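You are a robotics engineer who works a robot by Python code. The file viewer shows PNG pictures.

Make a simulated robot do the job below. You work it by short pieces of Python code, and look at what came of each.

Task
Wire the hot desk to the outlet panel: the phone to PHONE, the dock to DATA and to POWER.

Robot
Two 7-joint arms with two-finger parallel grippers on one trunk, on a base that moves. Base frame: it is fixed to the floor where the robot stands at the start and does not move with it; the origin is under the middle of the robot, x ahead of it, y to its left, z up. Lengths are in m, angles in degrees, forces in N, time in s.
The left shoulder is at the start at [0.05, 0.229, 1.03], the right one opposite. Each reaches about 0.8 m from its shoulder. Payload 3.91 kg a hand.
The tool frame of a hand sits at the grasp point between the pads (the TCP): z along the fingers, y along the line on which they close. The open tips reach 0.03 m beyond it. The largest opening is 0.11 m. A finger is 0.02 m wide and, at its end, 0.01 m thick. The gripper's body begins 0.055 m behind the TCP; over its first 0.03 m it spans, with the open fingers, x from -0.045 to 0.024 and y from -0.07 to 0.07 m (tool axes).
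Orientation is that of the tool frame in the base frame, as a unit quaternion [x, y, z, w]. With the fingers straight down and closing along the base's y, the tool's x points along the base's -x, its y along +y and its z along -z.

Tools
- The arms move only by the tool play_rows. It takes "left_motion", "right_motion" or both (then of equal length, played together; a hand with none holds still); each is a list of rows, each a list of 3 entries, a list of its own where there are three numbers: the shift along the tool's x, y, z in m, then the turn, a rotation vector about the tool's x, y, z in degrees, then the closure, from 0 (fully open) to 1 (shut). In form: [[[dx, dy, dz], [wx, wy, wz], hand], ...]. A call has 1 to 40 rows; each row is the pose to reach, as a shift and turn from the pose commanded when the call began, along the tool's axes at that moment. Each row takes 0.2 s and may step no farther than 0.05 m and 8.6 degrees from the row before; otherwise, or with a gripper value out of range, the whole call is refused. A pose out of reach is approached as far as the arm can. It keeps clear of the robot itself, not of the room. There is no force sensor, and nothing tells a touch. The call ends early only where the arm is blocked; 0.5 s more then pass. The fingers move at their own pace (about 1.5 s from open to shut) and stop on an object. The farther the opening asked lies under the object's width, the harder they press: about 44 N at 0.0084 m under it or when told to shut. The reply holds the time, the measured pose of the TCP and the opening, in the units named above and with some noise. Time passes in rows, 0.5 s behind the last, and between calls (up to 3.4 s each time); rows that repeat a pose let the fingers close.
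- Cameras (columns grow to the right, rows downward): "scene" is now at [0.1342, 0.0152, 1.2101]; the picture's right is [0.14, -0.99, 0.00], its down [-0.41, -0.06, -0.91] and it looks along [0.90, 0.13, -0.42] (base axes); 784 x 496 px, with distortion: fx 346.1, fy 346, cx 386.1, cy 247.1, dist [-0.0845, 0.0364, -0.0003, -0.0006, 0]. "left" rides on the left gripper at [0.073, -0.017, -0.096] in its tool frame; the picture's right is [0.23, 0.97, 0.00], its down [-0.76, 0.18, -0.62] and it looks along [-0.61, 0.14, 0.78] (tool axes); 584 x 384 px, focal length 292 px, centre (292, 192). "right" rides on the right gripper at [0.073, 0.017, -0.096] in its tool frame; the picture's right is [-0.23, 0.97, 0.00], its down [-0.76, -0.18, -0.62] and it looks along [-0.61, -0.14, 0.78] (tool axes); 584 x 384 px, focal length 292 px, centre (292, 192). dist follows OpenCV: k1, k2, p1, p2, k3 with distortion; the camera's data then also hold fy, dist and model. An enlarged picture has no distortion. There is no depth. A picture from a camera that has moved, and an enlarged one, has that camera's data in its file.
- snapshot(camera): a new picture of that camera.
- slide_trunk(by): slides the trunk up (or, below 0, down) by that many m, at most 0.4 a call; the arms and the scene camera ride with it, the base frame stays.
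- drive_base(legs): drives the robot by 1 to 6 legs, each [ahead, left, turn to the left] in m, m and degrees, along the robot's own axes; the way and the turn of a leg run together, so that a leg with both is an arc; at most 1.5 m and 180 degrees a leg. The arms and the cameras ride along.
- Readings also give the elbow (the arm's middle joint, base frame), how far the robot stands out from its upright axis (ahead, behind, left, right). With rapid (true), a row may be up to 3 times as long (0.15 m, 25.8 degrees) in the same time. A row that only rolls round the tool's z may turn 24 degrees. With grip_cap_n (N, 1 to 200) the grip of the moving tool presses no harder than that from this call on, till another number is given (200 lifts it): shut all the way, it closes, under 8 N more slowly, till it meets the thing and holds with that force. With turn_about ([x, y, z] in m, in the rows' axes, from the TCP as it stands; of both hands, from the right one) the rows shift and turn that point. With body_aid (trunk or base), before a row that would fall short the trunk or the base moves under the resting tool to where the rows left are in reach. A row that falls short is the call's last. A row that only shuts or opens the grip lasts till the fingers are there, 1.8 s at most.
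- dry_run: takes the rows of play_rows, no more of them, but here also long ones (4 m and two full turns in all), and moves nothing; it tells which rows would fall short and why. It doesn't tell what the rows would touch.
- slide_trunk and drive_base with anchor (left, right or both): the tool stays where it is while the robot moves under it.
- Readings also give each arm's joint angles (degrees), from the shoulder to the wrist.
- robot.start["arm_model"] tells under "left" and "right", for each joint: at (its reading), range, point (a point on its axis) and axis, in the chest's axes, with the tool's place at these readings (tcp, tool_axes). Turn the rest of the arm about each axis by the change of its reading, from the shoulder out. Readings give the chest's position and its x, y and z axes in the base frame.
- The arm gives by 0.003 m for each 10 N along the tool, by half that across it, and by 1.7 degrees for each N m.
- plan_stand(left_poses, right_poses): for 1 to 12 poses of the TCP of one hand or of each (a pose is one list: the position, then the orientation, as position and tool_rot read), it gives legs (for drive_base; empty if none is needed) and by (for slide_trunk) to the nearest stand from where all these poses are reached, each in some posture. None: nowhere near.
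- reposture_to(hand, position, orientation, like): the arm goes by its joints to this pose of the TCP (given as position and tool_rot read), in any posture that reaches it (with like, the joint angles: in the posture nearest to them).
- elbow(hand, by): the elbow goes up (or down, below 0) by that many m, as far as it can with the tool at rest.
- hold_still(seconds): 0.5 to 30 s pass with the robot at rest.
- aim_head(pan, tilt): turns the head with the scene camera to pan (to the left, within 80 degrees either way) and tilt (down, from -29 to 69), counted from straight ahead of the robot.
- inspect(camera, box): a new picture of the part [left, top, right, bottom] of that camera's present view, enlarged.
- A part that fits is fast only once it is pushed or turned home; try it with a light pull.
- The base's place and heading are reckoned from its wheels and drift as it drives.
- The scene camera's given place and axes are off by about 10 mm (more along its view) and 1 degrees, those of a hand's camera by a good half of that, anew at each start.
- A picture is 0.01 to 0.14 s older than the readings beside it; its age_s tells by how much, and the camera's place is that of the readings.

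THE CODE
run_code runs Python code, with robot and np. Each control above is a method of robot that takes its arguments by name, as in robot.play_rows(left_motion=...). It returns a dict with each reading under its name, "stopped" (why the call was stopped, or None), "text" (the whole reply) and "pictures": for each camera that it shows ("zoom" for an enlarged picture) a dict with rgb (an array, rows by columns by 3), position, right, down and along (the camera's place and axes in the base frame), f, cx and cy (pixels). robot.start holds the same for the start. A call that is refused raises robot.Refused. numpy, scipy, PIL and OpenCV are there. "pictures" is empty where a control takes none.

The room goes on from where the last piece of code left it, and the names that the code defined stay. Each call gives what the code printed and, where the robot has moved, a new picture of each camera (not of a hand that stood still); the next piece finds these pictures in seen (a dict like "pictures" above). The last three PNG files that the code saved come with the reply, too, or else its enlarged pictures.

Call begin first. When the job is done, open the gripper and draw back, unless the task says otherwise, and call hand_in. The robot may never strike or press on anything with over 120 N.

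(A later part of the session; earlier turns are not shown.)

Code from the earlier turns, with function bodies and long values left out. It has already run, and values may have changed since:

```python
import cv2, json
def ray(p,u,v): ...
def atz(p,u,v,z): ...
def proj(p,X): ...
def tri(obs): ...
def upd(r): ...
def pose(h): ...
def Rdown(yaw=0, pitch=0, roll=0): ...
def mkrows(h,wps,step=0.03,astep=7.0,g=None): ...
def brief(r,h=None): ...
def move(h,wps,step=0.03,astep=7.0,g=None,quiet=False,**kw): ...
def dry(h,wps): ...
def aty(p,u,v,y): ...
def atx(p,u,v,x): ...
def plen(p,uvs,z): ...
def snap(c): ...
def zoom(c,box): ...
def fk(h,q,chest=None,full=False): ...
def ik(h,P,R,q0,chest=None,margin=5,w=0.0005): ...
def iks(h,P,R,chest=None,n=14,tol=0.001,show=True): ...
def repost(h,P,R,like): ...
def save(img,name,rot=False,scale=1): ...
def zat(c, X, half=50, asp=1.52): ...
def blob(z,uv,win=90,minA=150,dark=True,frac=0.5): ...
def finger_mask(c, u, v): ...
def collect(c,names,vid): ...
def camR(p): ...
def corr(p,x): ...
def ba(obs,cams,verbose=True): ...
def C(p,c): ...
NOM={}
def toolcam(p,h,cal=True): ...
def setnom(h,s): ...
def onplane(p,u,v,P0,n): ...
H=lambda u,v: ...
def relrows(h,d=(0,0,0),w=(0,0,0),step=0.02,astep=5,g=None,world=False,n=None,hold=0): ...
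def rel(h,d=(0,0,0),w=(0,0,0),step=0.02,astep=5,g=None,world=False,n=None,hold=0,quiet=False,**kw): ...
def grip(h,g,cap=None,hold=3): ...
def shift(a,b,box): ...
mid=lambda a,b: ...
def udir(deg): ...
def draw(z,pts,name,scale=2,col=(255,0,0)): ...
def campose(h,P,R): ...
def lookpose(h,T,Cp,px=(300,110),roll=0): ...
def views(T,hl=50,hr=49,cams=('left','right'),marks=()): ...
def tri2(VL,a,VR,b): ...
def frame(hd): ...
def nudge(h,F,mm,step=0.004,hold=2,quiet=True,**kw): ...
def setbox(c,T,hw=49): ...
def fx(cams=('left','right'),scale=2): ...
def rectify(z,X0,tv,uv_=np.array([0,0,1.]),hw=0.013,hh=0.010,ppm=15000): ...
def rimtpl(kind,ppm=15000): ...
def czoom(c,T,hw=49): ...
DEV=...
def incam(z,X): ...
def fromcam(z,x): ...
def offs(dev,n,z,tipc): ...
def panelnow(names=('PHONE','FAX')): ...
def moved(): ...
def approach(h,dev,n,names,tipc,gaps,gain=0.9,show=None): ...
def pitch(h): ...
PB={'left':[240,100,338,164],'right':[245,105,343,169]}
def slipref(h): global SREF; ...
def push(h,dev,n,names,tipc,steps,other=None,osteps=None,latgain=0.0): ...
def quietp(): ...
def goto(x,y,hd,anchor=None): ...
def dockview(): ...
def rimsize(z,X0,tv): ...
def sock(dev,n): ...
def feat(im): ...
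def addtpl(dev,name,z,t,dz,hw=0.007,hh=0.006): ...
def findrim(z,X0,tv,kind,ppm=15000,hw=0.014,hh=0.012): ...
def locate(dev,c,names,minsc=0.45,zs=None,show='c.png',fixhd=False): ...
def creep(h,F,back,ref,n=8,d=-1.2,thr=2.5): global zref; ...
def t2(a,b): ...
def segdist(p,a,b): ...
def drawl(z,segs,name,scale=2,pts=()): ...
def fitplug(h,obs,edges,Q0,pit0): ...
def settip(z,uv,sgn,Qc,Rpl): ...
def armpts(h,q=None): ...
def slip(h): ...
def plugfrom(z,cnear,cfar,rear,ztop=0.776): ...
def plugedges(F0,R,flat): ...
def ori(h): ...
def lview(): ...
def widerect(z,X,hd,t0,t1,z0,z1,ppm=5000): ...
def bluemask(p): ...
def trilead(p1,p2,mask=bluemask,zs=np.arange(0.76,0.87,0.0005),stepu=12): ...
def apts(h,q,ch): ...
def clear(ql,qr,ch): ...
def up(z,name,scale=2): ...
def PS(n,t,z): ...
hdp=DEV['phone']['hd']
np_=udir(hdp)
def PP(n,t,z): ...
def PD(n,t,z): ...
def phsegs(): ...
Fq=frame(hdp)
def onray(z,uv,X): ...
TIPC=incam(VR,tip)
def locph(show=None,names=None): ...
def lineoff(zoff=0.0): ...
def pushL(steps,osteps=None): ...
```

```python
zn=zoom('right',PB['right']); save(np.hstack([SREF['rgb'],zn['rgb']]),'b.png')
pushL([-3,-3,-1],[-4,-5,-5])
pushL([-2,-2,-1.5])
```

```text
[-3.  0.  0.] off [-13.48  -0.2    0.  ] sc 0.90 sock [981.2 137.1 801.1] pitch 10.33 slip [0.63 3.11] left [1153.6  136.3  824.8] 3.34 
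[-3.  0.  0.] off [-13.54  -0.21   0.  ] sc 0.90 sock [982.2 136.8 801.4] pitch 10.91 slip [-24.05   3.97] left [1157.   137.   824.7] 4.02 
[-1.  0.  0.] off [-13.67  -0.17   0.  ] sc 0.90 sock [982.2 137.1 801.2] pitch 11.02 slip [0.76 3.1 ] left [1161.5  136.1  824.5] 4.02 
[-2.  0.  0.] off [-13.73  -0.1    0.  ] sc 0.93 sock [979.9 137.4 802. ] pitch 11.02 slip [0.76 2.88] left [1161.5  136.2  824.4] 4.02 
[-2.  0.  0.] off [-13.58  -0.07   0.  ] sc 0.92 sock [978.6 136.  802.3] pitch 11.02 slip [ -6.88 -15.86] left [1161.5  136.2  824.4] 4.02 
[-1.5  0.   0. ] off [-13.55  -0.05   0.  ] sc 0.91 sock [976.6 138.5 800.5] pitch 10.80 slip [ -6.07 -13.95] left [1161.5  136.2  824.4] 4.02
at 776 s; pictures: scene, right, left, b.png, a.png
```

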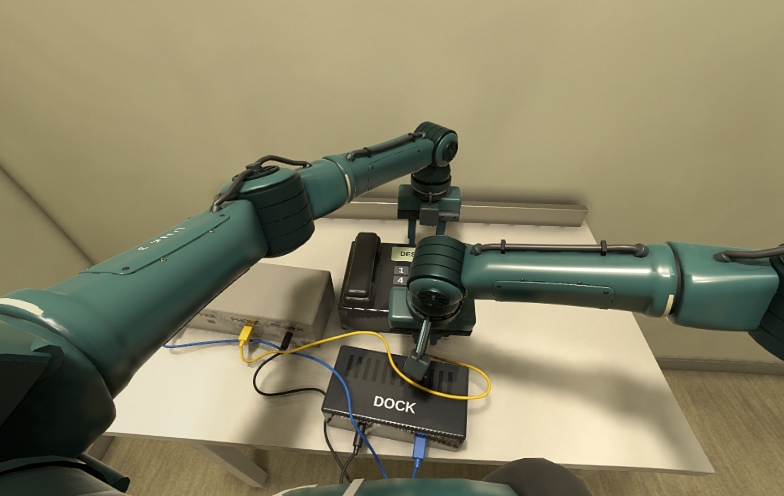

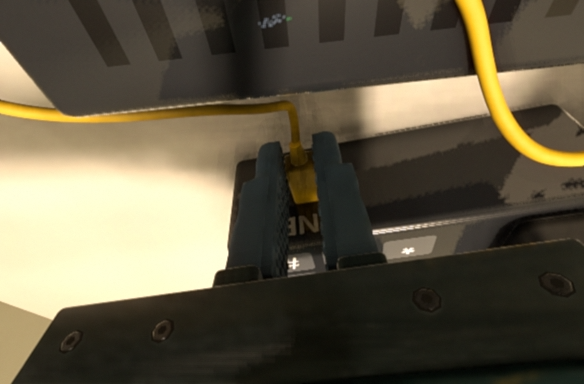

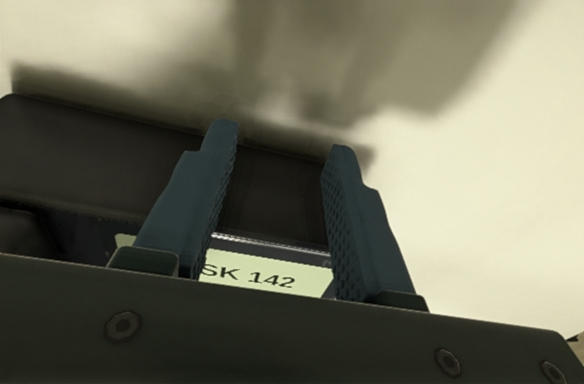

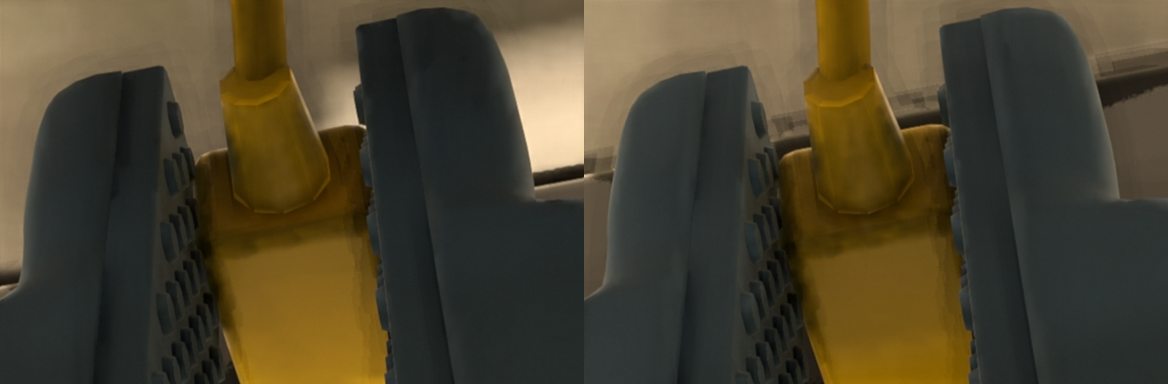

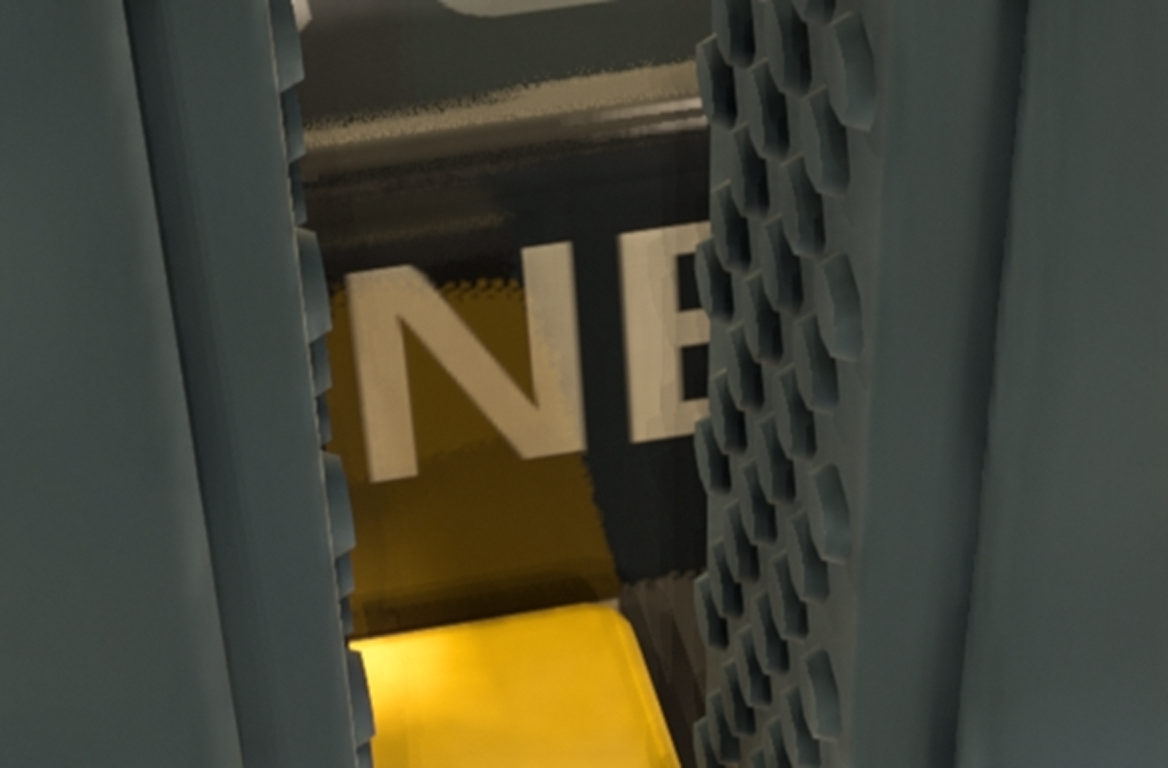

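```python
pushL([3,3,1.5,-1])
grip('right',0.76)
rel('right',-np_*0.003+np.array([0,0,0.012]),world=True,step=0.006)
rel('right',-np_*0.004+np.array([0,0,0.055]),world=True,step=0.015)
rel('left',np_*0.005+np.array([0,0,0.012]),world=True,step=0.006)
rel('left',np.array([0,0,0.11]),world=True,step=0.02)
z=czoom('right',sock('phone','LINE')-np_*0.01,hw=70); up(z,'a.png')
```

```text
[3. 0. 0.] off [-13.44  -0.11   0.  ] sc 0.90 sock [976.5 136.2 801.3] pitch 10.91 slip [ -6.18 -13.92] left [1161.3  136.1  824.6] 4.02 
[3. 0. 0.] off [-13.31  -0.18   0.  ] sc 0.83 sock [980.9 135.8 802.6] pitch 10.80 slip [ -6.2  -14.19] left [1161.4  136.1  824.6] 4.02 
[1.5 0.  0. ] off [-13.38  -0.23   0.  ] sc 0.87 sock [983.3 136.8 801.9] pitch 10.68 slip [0.71 3.05] left [1161.4  136.1  824.5] 4.02 
[-1.  0.  0.] off [-13.58  -0.19   0.  ] sc 0.92 sock [981.8 135.9 801.9] pitch 10.80 slip [ -6.13 -14.13] left [1161.6  136.2  824.3] 4.14 
right [0.9579, 0.091, 0.8226] [0.025, 0.995, -0.004, 0.094] w 0.0266 q [81.4, 2.4, -105.4, 90.7, 69.9, -72.0, 77.9] el [0.8129, -0.1772, 1.0926]
t 781.2 stopped None base [0.5458, 0.15, -19.1] chest [0.5489, 0.152, 1.1452]
right [0.9573, 0.0911, 0.8361] [0.025, 0.995, -0.004, 0.094] w 0.0266 q [83.3, 2.6, -105.4, 92.2, 71.4, -72.4, 78.6] el [0.8144, -0.1745, 1.1022]
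t 782.3 stopped None base [0.5458, 0.15, -19.1] chest [0.5489, 0.152, 1.1449]
right [0.9533, 0.0916, 0.8887] [0.025, 0.995, -0.004, 0.094] w 0.0266 q [88.0, 4.1, -100.3, 96.2, 76.0, -77.6, 78.6] el [0.8165, -0.1834, 1.1263]
t 783.7 stopped None base [0.5458, 0.15, -19.1] chest [0.5489, 0.152, 1.1449]
left [1.1717, 0.0804, 0.836] [0.999, -0.026, -0.035, -0.003] w 0.0402 q [73.6, 7.7, -73.8, 35.1, 71.9, -87.6, -138.2] el [0.9631, 0.2782, 1.0618]
t 784.7 stopped None base [0.5458, 0.15, -19.1] chest [0.5489, 0.152, 1.1449]
left [1.1722, 0.0832, 0.9473] [0.999, -0.026, -0.035, -0.003] w 0.0402 q [83.0, 11.7, -72.6, 43.8, 76.4, -98.9, -133.5] el [0.974, 0.2943, 1.1104]
t 786.5 stopped None base [0.5458, 0.15, -19.1] chest [0.5492, 0.1516, 1.1439]
at 787 s; pictures: scene, right, left, a.png
```

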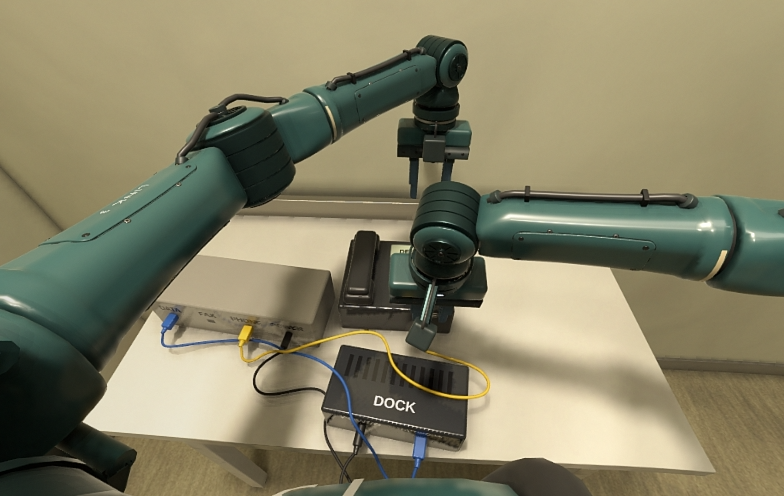

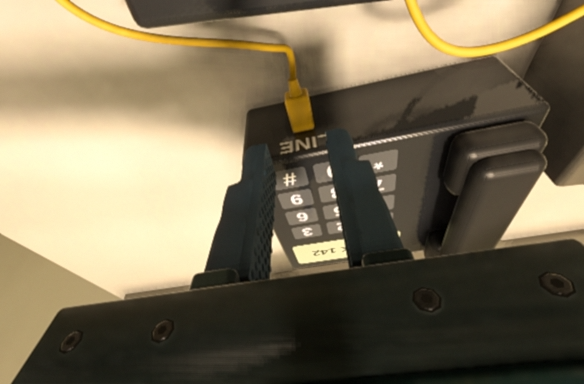

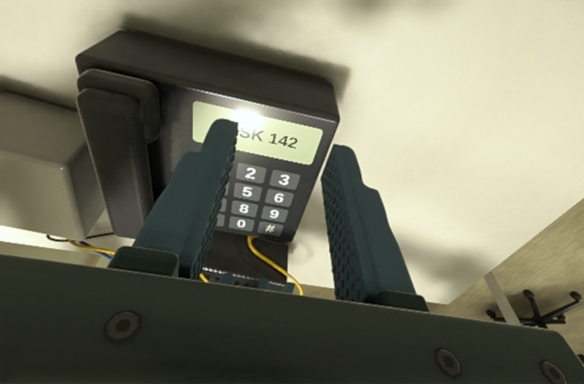

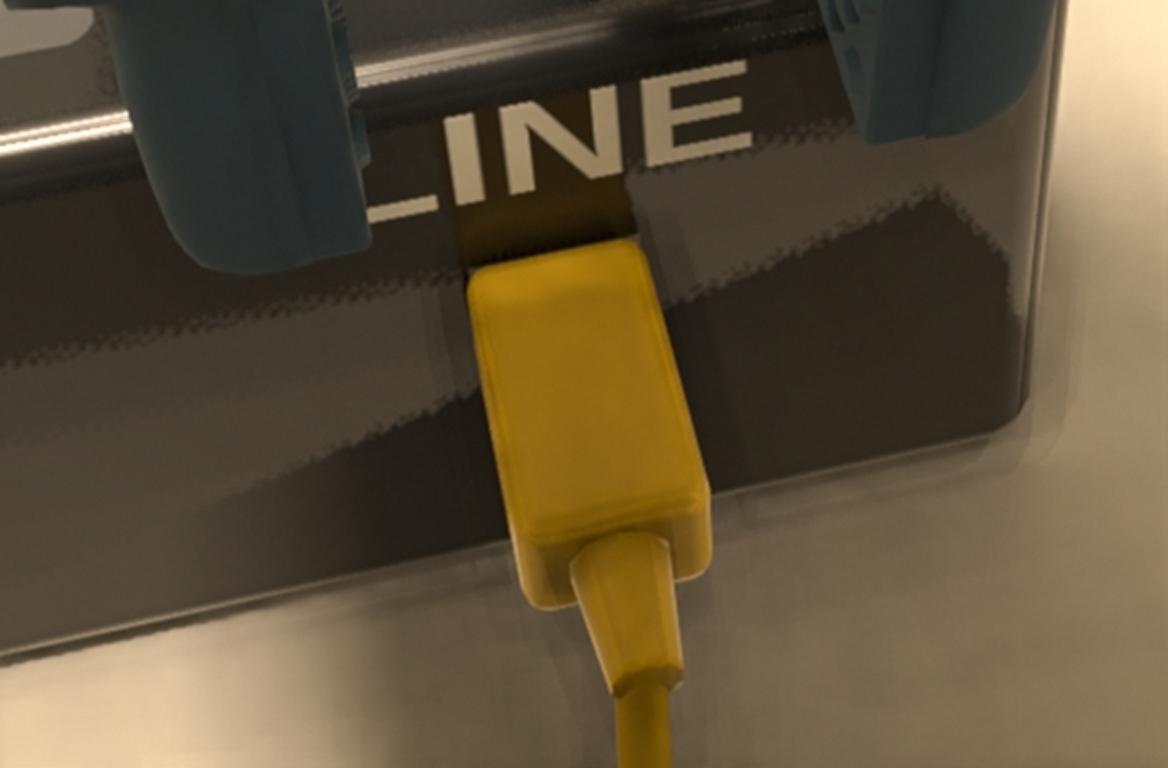

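```python
move('right',[(np.array([0.945,0.08,0.98]),None),(np.array([0.90,-0.05,1.0]),Rdown(-25,10))],g=0.0)
move('left',[(np.array([1.15,0.12,1.02]),None),(np.array([1.10,0.28,1.03]),Rdown(-130,4)),(np.array([1.08,0.36,1.03]),Rdown(-45,4))],astep=8,g=0.0)
goto(0.46,0.11,-3)
upd(robot.aim_head(pan=14,tilt=46))
```

```text
right [0.8996, -0.0472, 1.0017] [0.217, 0.972, -0.016, 0.088] w 0.11 q [99.5, 31.0, -91.9, 117.5, 88.3, -89.0, 92.7] el [0.7314, -0.3058, 1.1924]
t 789.0 stopped None base [0.5458, 0.15, -19.0] chest [0.5485, 0.1511, 1.1474]
left [1.0803, 0.3572, 1.0287] [0.381, 0.924, -0.015, 0.03] w 0.1094 q [79.0, 70.4, -64.7, 104.3, 89.8, -101.4, 7.3] el [0.8779, 0.5839, 1.1397]
t 793.5 stopped None base [0.5458, 0.15, -19.1] chest [0.5486, 0.151, 1.1542]
left [0.9122, 0.4586, 1.0295] [0.247, 0.968, -0.01, 0.035] w 0.1094 q [79.0, 70.5, -64.6, 104.4, 89.8, -101.3, 7.0] el [0.6538, 0.6189, 1.1359]
right [0.8536, 0.0177, 1.0017] [0.075, 0.993, -0.004, 0.09] w 0.11 q [98.8, 31.0, -92.4, 117.6, 87.4, -88.5, 92.8] el [0.7681, -0.2728, 1.1969]
t 795.1 stopped None base [0.4601, 0.1149, -2.5] chest [0.462, 0.1111, 1.1531]
at 796 s; pictures: scene, right, left
```

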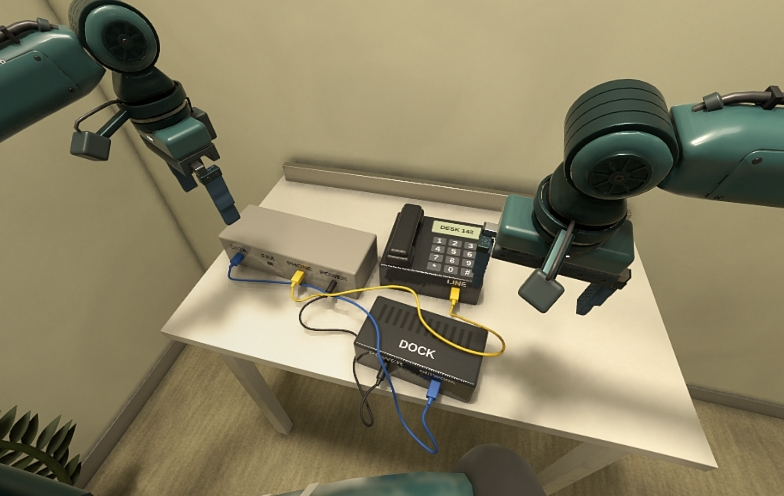

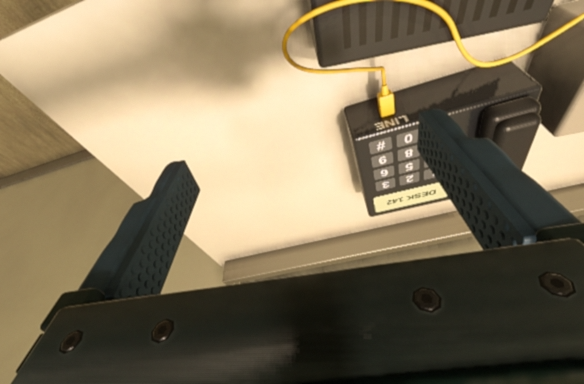

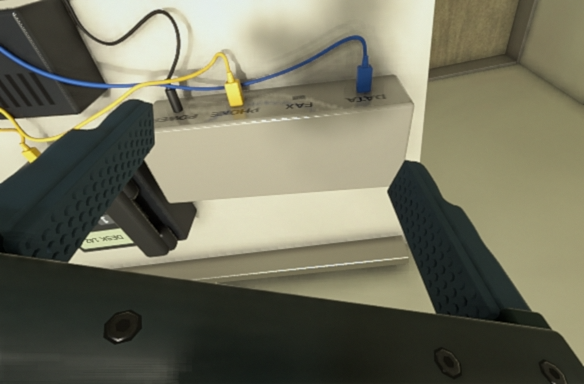

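```python
hdd=DEV['dock']['hd']; Rd=Rdown(hdd,10)
w=[(PD(-0.01,0.03,0.97),Rd),(PD(-0.028,0.04,0.89),Rd)]
r=dry('right',w); move('right',w,step=0.02)
upd(robot.hold_still(seconds=0.5))
try: zs=locate('dock','right',['dK','dN','dR','dP'],show='b.png')
except Exception as e: print(e)
p=C(snap('right'),'right')
c=[PD(0,-0.055,0.765),PD(0,0.135,0.765),PD(0,0.135,0.829),PD(0,-0.055,0.829)]
drawl(p,[(c[i],c[(i+1)%4]) for i in range(4)]+[(PD(0.1,-0.055,0.829),PD(0.1,0.135,0.829))],'a.png',pts=[sock('dock','NET'),sock('dock','DPOW')])
print('centre',PD(0.05,0.04,0.8), 'moved',np.linalg.norm(PD(0.05,0.04,0.8)[:2]-[0.903,0.1335]))
```

```text
every row is in reach
right [0.788, 0.1502, 0.8898] [0.085, 0.993, -0.009, 0.087] w 0.11 q [87.8, 3.4, -102.9, 109.7, 74.4, -82.8, 115.9] el [0.8091, -0.1352, 1.1399]
t 799.0 stopped None base [0.4598, 0.1148, -2.5] chest [0.4601, 0.1115, 1.1555]
dock [0.8081 0.1066 0.8015] -10.1 [('dK', 0.97), ('dN', 0.98), ('dR', 0.95), ('dP', 0.98)] res [-0.2  0.1  0.2 -0.   0.2 -0.1 -0.2  0. ]
centre [0.8643 0.1372 0.8   ] moved 0.03882992622377099
at 800 s; pictures: scene, right, b.png, a.png
```

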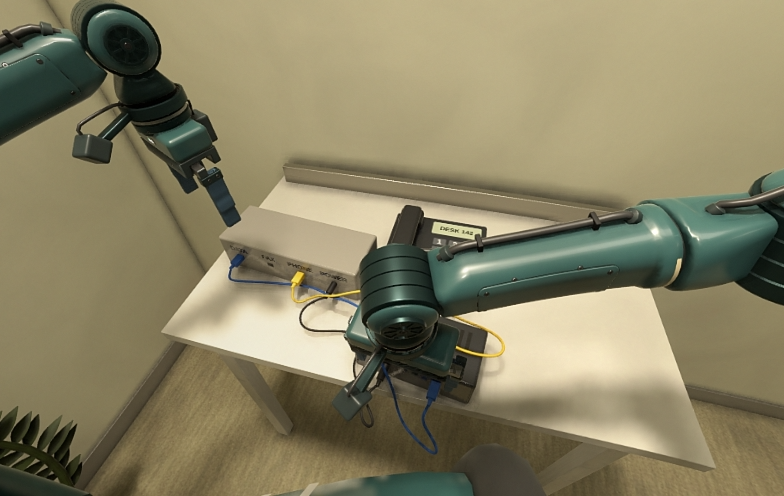

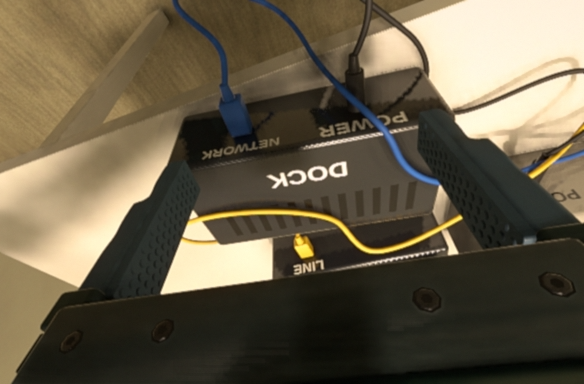

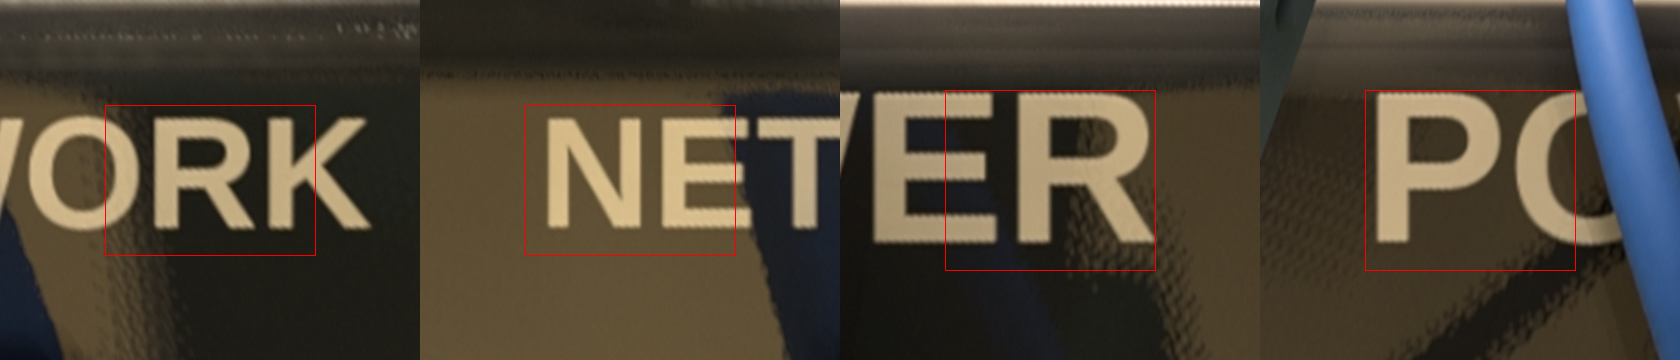

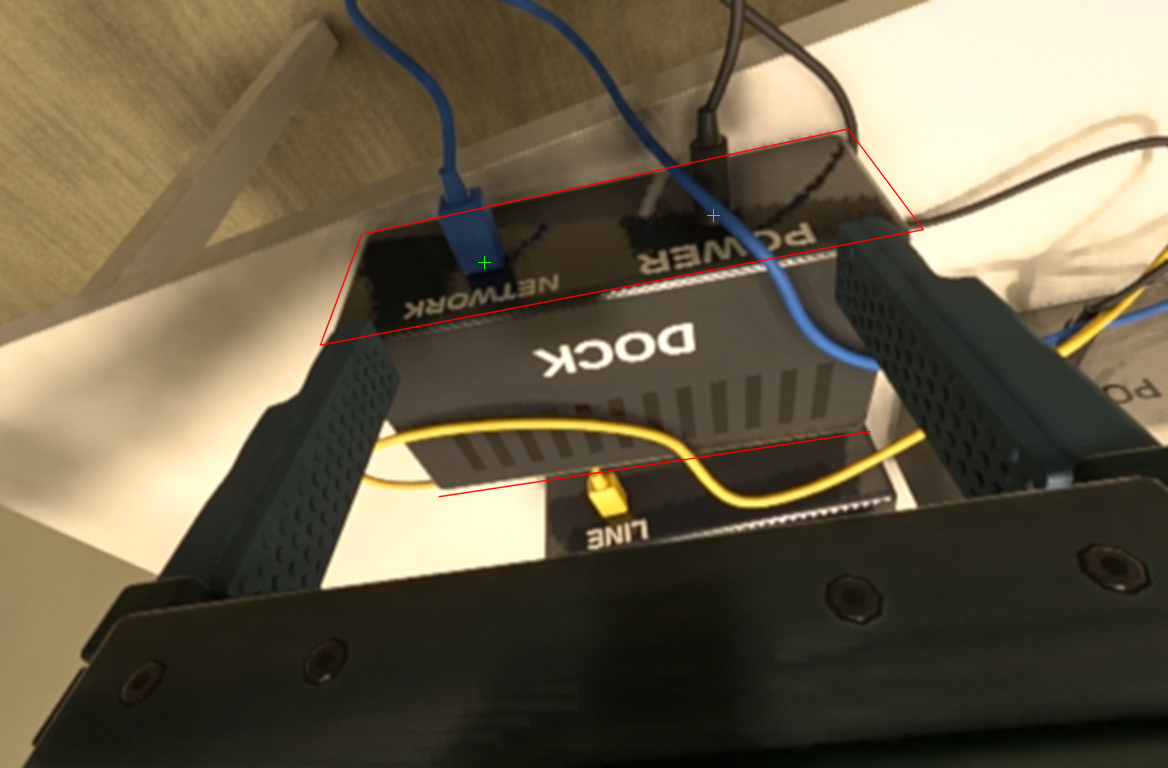

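```python
hdd=DEV['dock']['hd']; Rd=Rdown(hdd,10)
move('right',[(PD(-0.026,0.042,0.86),Rd),(PD(-0.026,0.042,0.826),Rd)],step=0.008)
upd(robot.hold_still(seconds=0.5))
z=C(zoom('right',[130,40,490,277]),'right'); up(z,'a.png')
```

```text
right [0.7899, 0.1537, 0.8265] [0.088, 0.992, -0.009, 0.085] w 0.11 q [81.0, 2.0, -108.9, 104.6, 66.8, -78.3, 116.0] el [0.8084, -0.1198, 1.1009]
t 801.7 stopped None base [0.4598, 0.1148, -2.5] chest [0.4601, 0.1115, 1.1556]
at 802 s; pictures: scene, right, a.png
```

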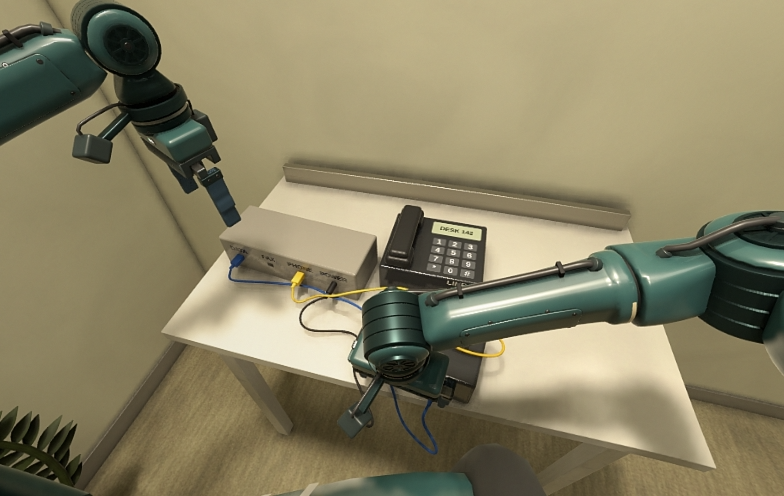

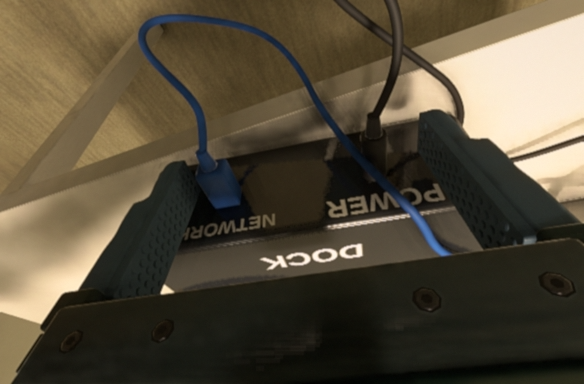

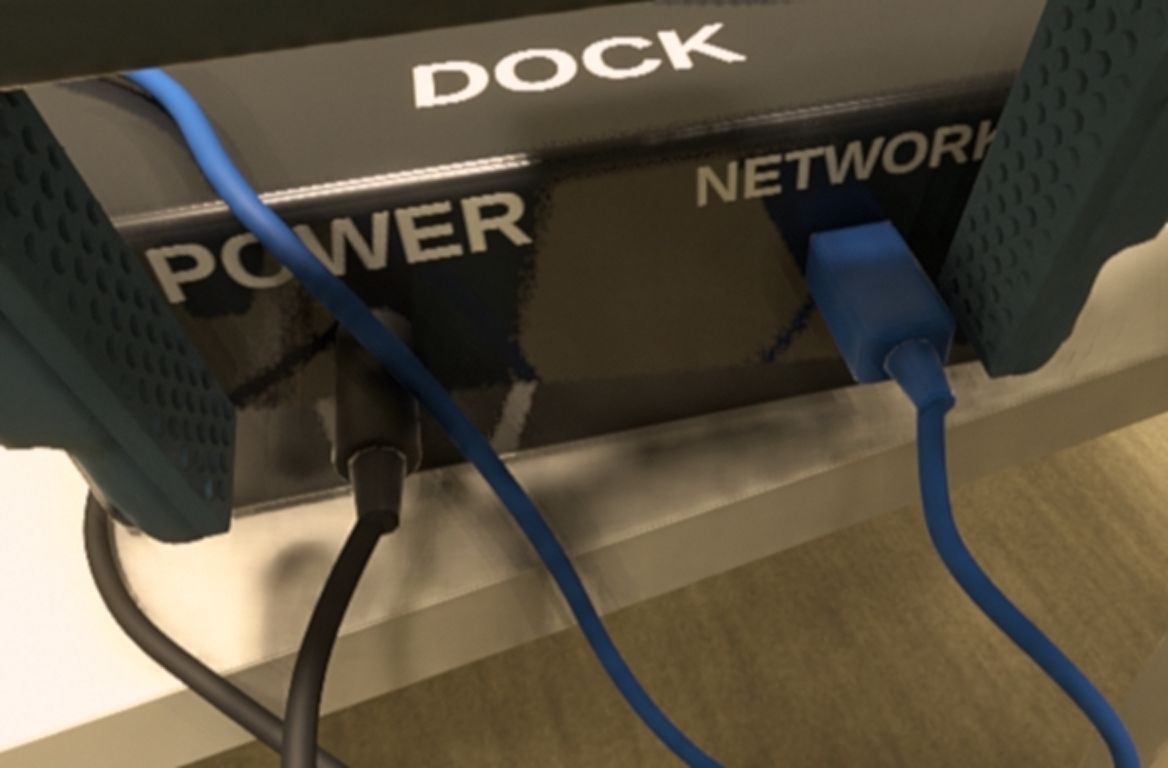

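```python
Fd=frame(hdd)
nudge('right',Fd,[0,-4,0],step=0.002)
nudge('right',Fd,[31,0,0],step=0.002)
nudge('right',Fd,[-10,0,0],step=0.003)
nudge('right',Fd,[-3,0,65],step=0.012)
zs=locate('dock','right',['dK','dN','dR','dP'],show=None) if False else None
DEV['dock']['o']=DEV['dock']['o']+udir(hdd)*0.02
zs=locate('dock','right',['dK','dN','dR','dP'],show=None)
print('centre',PD(0.05,0.04,0.8), 'moved',np.linalg.norm(PD(0.05,0.04,0.8)[:2]-[0.903,0.1335]))
z=C(zoom('right',[130,40,490,277]),'right'); up(z,'a.png')
```

```text
dock [0.8253 0.1024 0.8016] -10.12 [('dK', 0.98), ('dN', 0.98), ('dR', 0.87), ('dP', 0.95)] res [-0.1  0.   0.1  0.   0.1  0.  -0.1 -0. ]
centre [0.8816 0.133  0.8   ] moved 0.021445575886377608
at 810 s; pictures: scene, right, a.png
```

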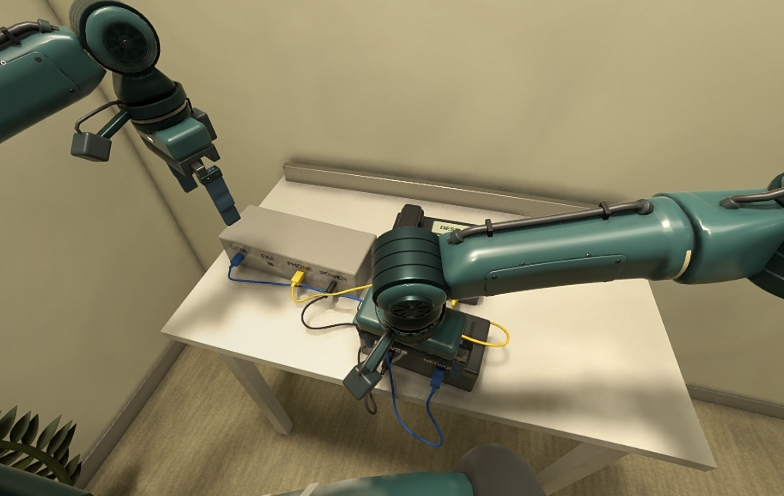

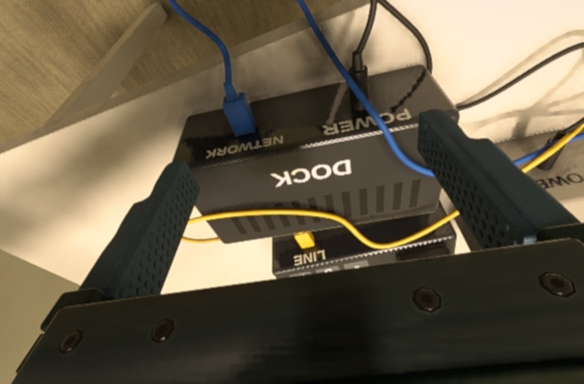

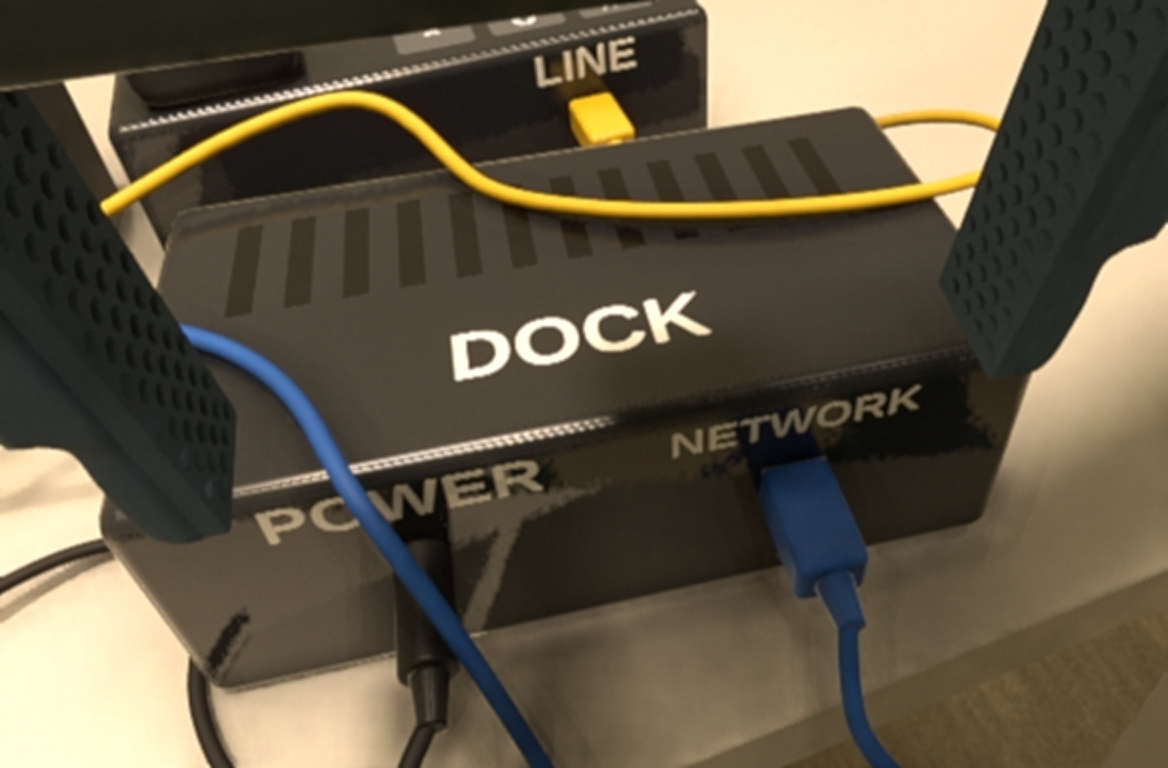

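```python
def crop(c,X,hw=35):
    z=czoom(c,X,hw=hw); return np.ascontiguousarray(z['rgb'][::-1,::-1])
def above(h,X,hdg,dz=0.20,back=0.012):
    R=Rdown(hdg,-18); Cp=X-udir(hdg)*back+[0,0,dz]; return Cp-R.apply(NOM[h][0]),R
ims=[]
P,R=above('right',PD(0,0.04,0.80),hdd,dz=0.23); move('right',[(P+[-0.03,0,0.01],Rdown(hdd,0)),(P,R)],quiet=True); upd(robot.hold_still(seconds=0.5))
ims+=[crop('right',PD(-0.008,0,0.80)),crop('right',PD(-0.008,0.08,0.80))]
P,R=above('right',PP(0,0,0.80),hdp,dz=0.25); move('right',[(P,R)],quiet=True); upd(robot.hold_still(seconds=0.5))
ims+=[crop('right',PP(-0.008,0,0.80))]
move('right',[(np.array([0.88,-0.12,1.03]),Rdown(0,5))],quiet=True)
hdn=DEV['panel']['hd']
P,R=above('left',sock('panel','PHONE')+udir(hdn+90)*0.02,hdn,dz=0.25); move('left',[(P,R)],quiet=True); upd(robot.hold_still(seconds=0.5))
ims+=[crop('left',sock('panel',n)-udir(hdn)*0.008) for n in ('POWER','PHONE','DATA')]
ims=[cv2.resize(i,(584,384)) for i in ims]
save(np.hstack(ims[:3]),'a.png'); save(np.hstack(ims[3:]),'b.png')
```

```text
at 819 s; pictures: scene, right, left, a.png, b.png
```

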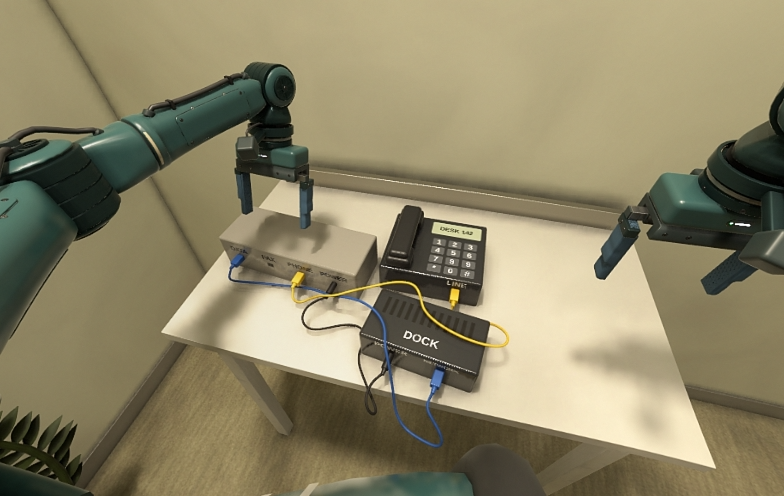

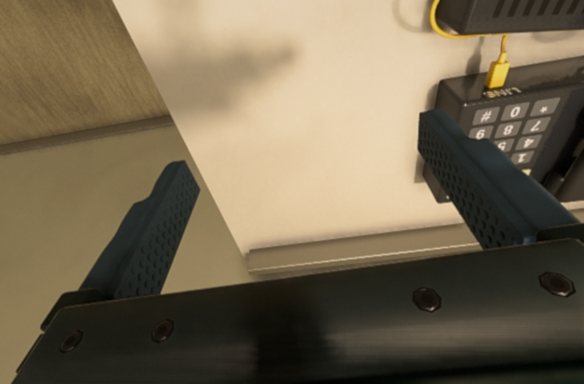

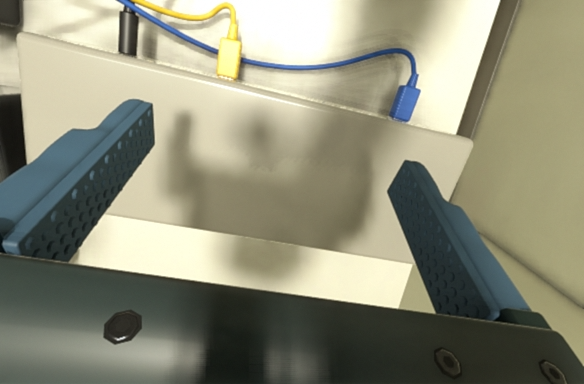

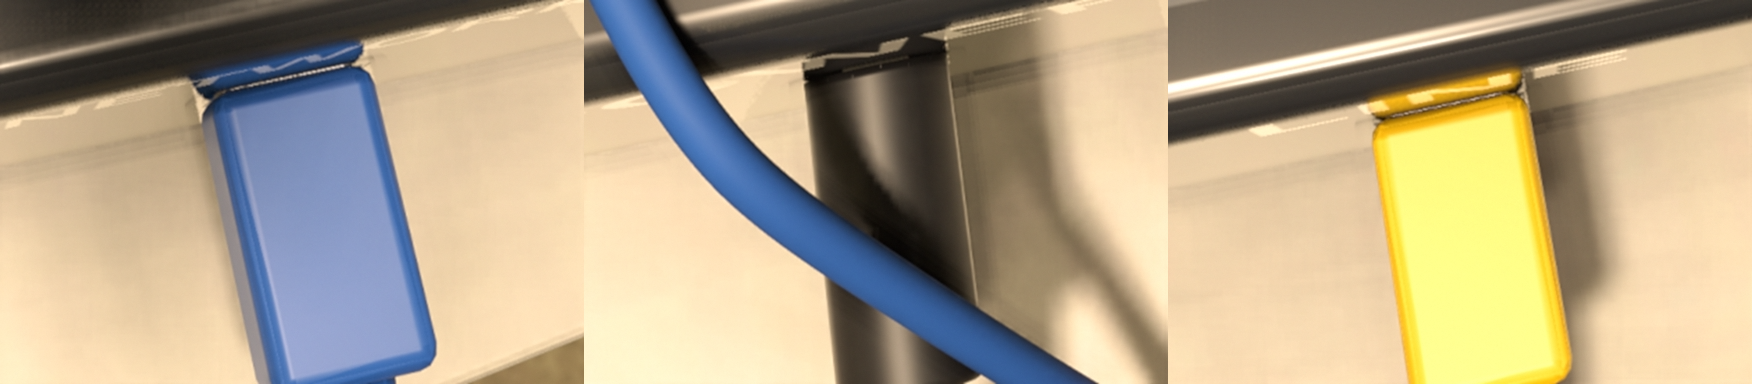

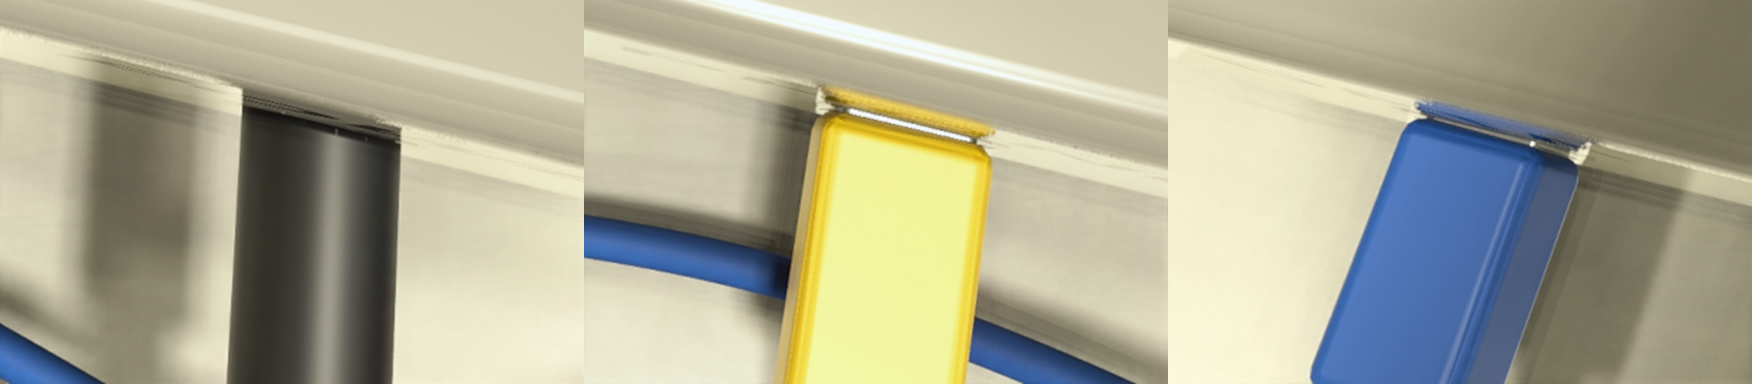

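```python
move('left',[(np.array([0.98,0.43,1.03]),Rdown(-8,0)),(np.array([0.92,0.47,1.10]),Rdown(-5,20))],g=0.0)
move('right',[(np.array([0.86,-0.18,1.10]),Rdown(0,20))],g=0.0)
upd(robot.hold_still(seconds=3))
z=zoom('scene',[200,180,540,460]); save(cv2.resize(z['rgb'],None,fx=1.6,fy=1.6,interpolation=cv2.INTER_CUBIC),'a.png')
```

```text
left [0.9172, 0.4678, 1.0995] [0.045, 0.984, -0.007, 0.175] w 0.1094 q [84.2, 76.4, -60.6, 111.5, 86.7, -95.5, 30.8] el [0.6262, 0.633, 1.1595]
t 820.8 stopped None base [0.4597, 0.1148, -2.5] chest [0.461, 0.1109, 1.1591]
right [0.8583, -0.1784, 1.1021] [-0.001, 0.984, 0.001, 0.177] w 0.11 q [105.0, 68.6, -81.6, 124.3, 90.9, -93.3, 53.2] el [0.6165, -0.4085, 1.1941]
t 822.1 stopped None base [0.4597, 0.1148, -2.5] chest [0.461, 0.111, 1.1591]
at 825 s; pictures: scene, right, left, a.png
```

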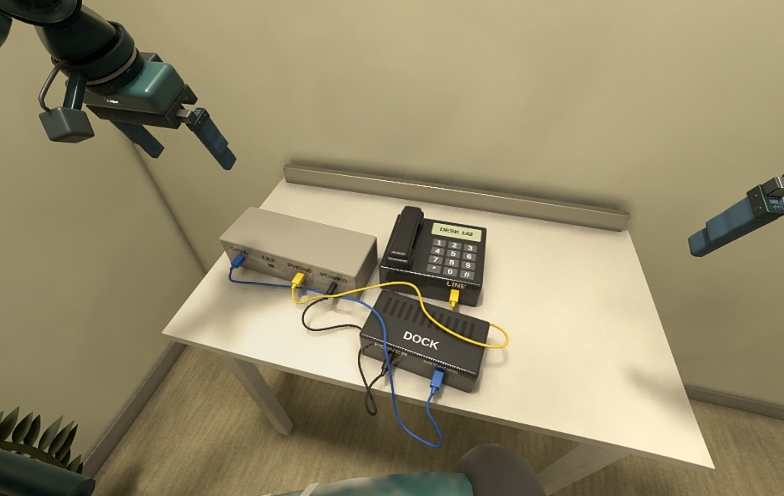

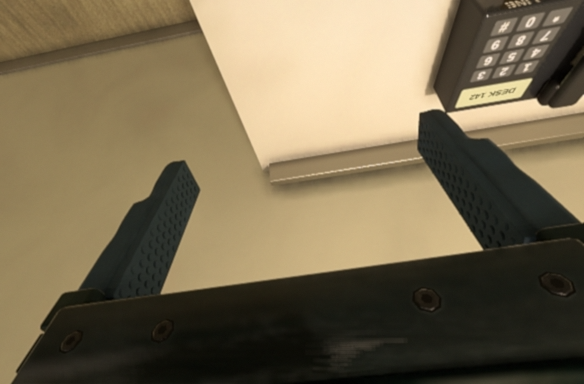

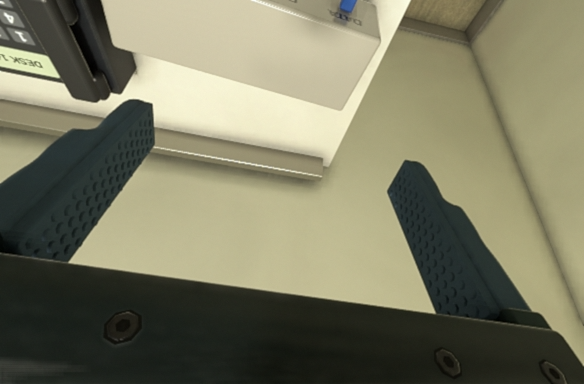

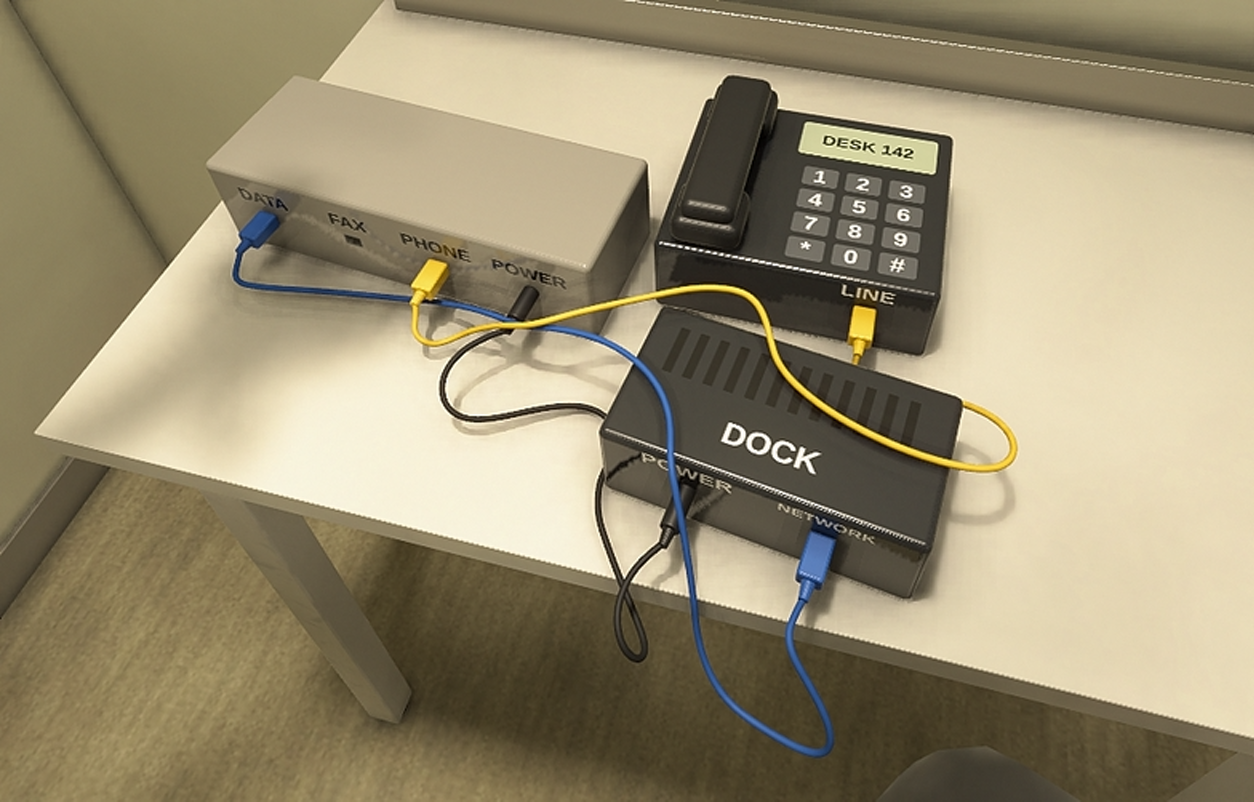

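Request:
hand_in()

```text
Handed in.
```

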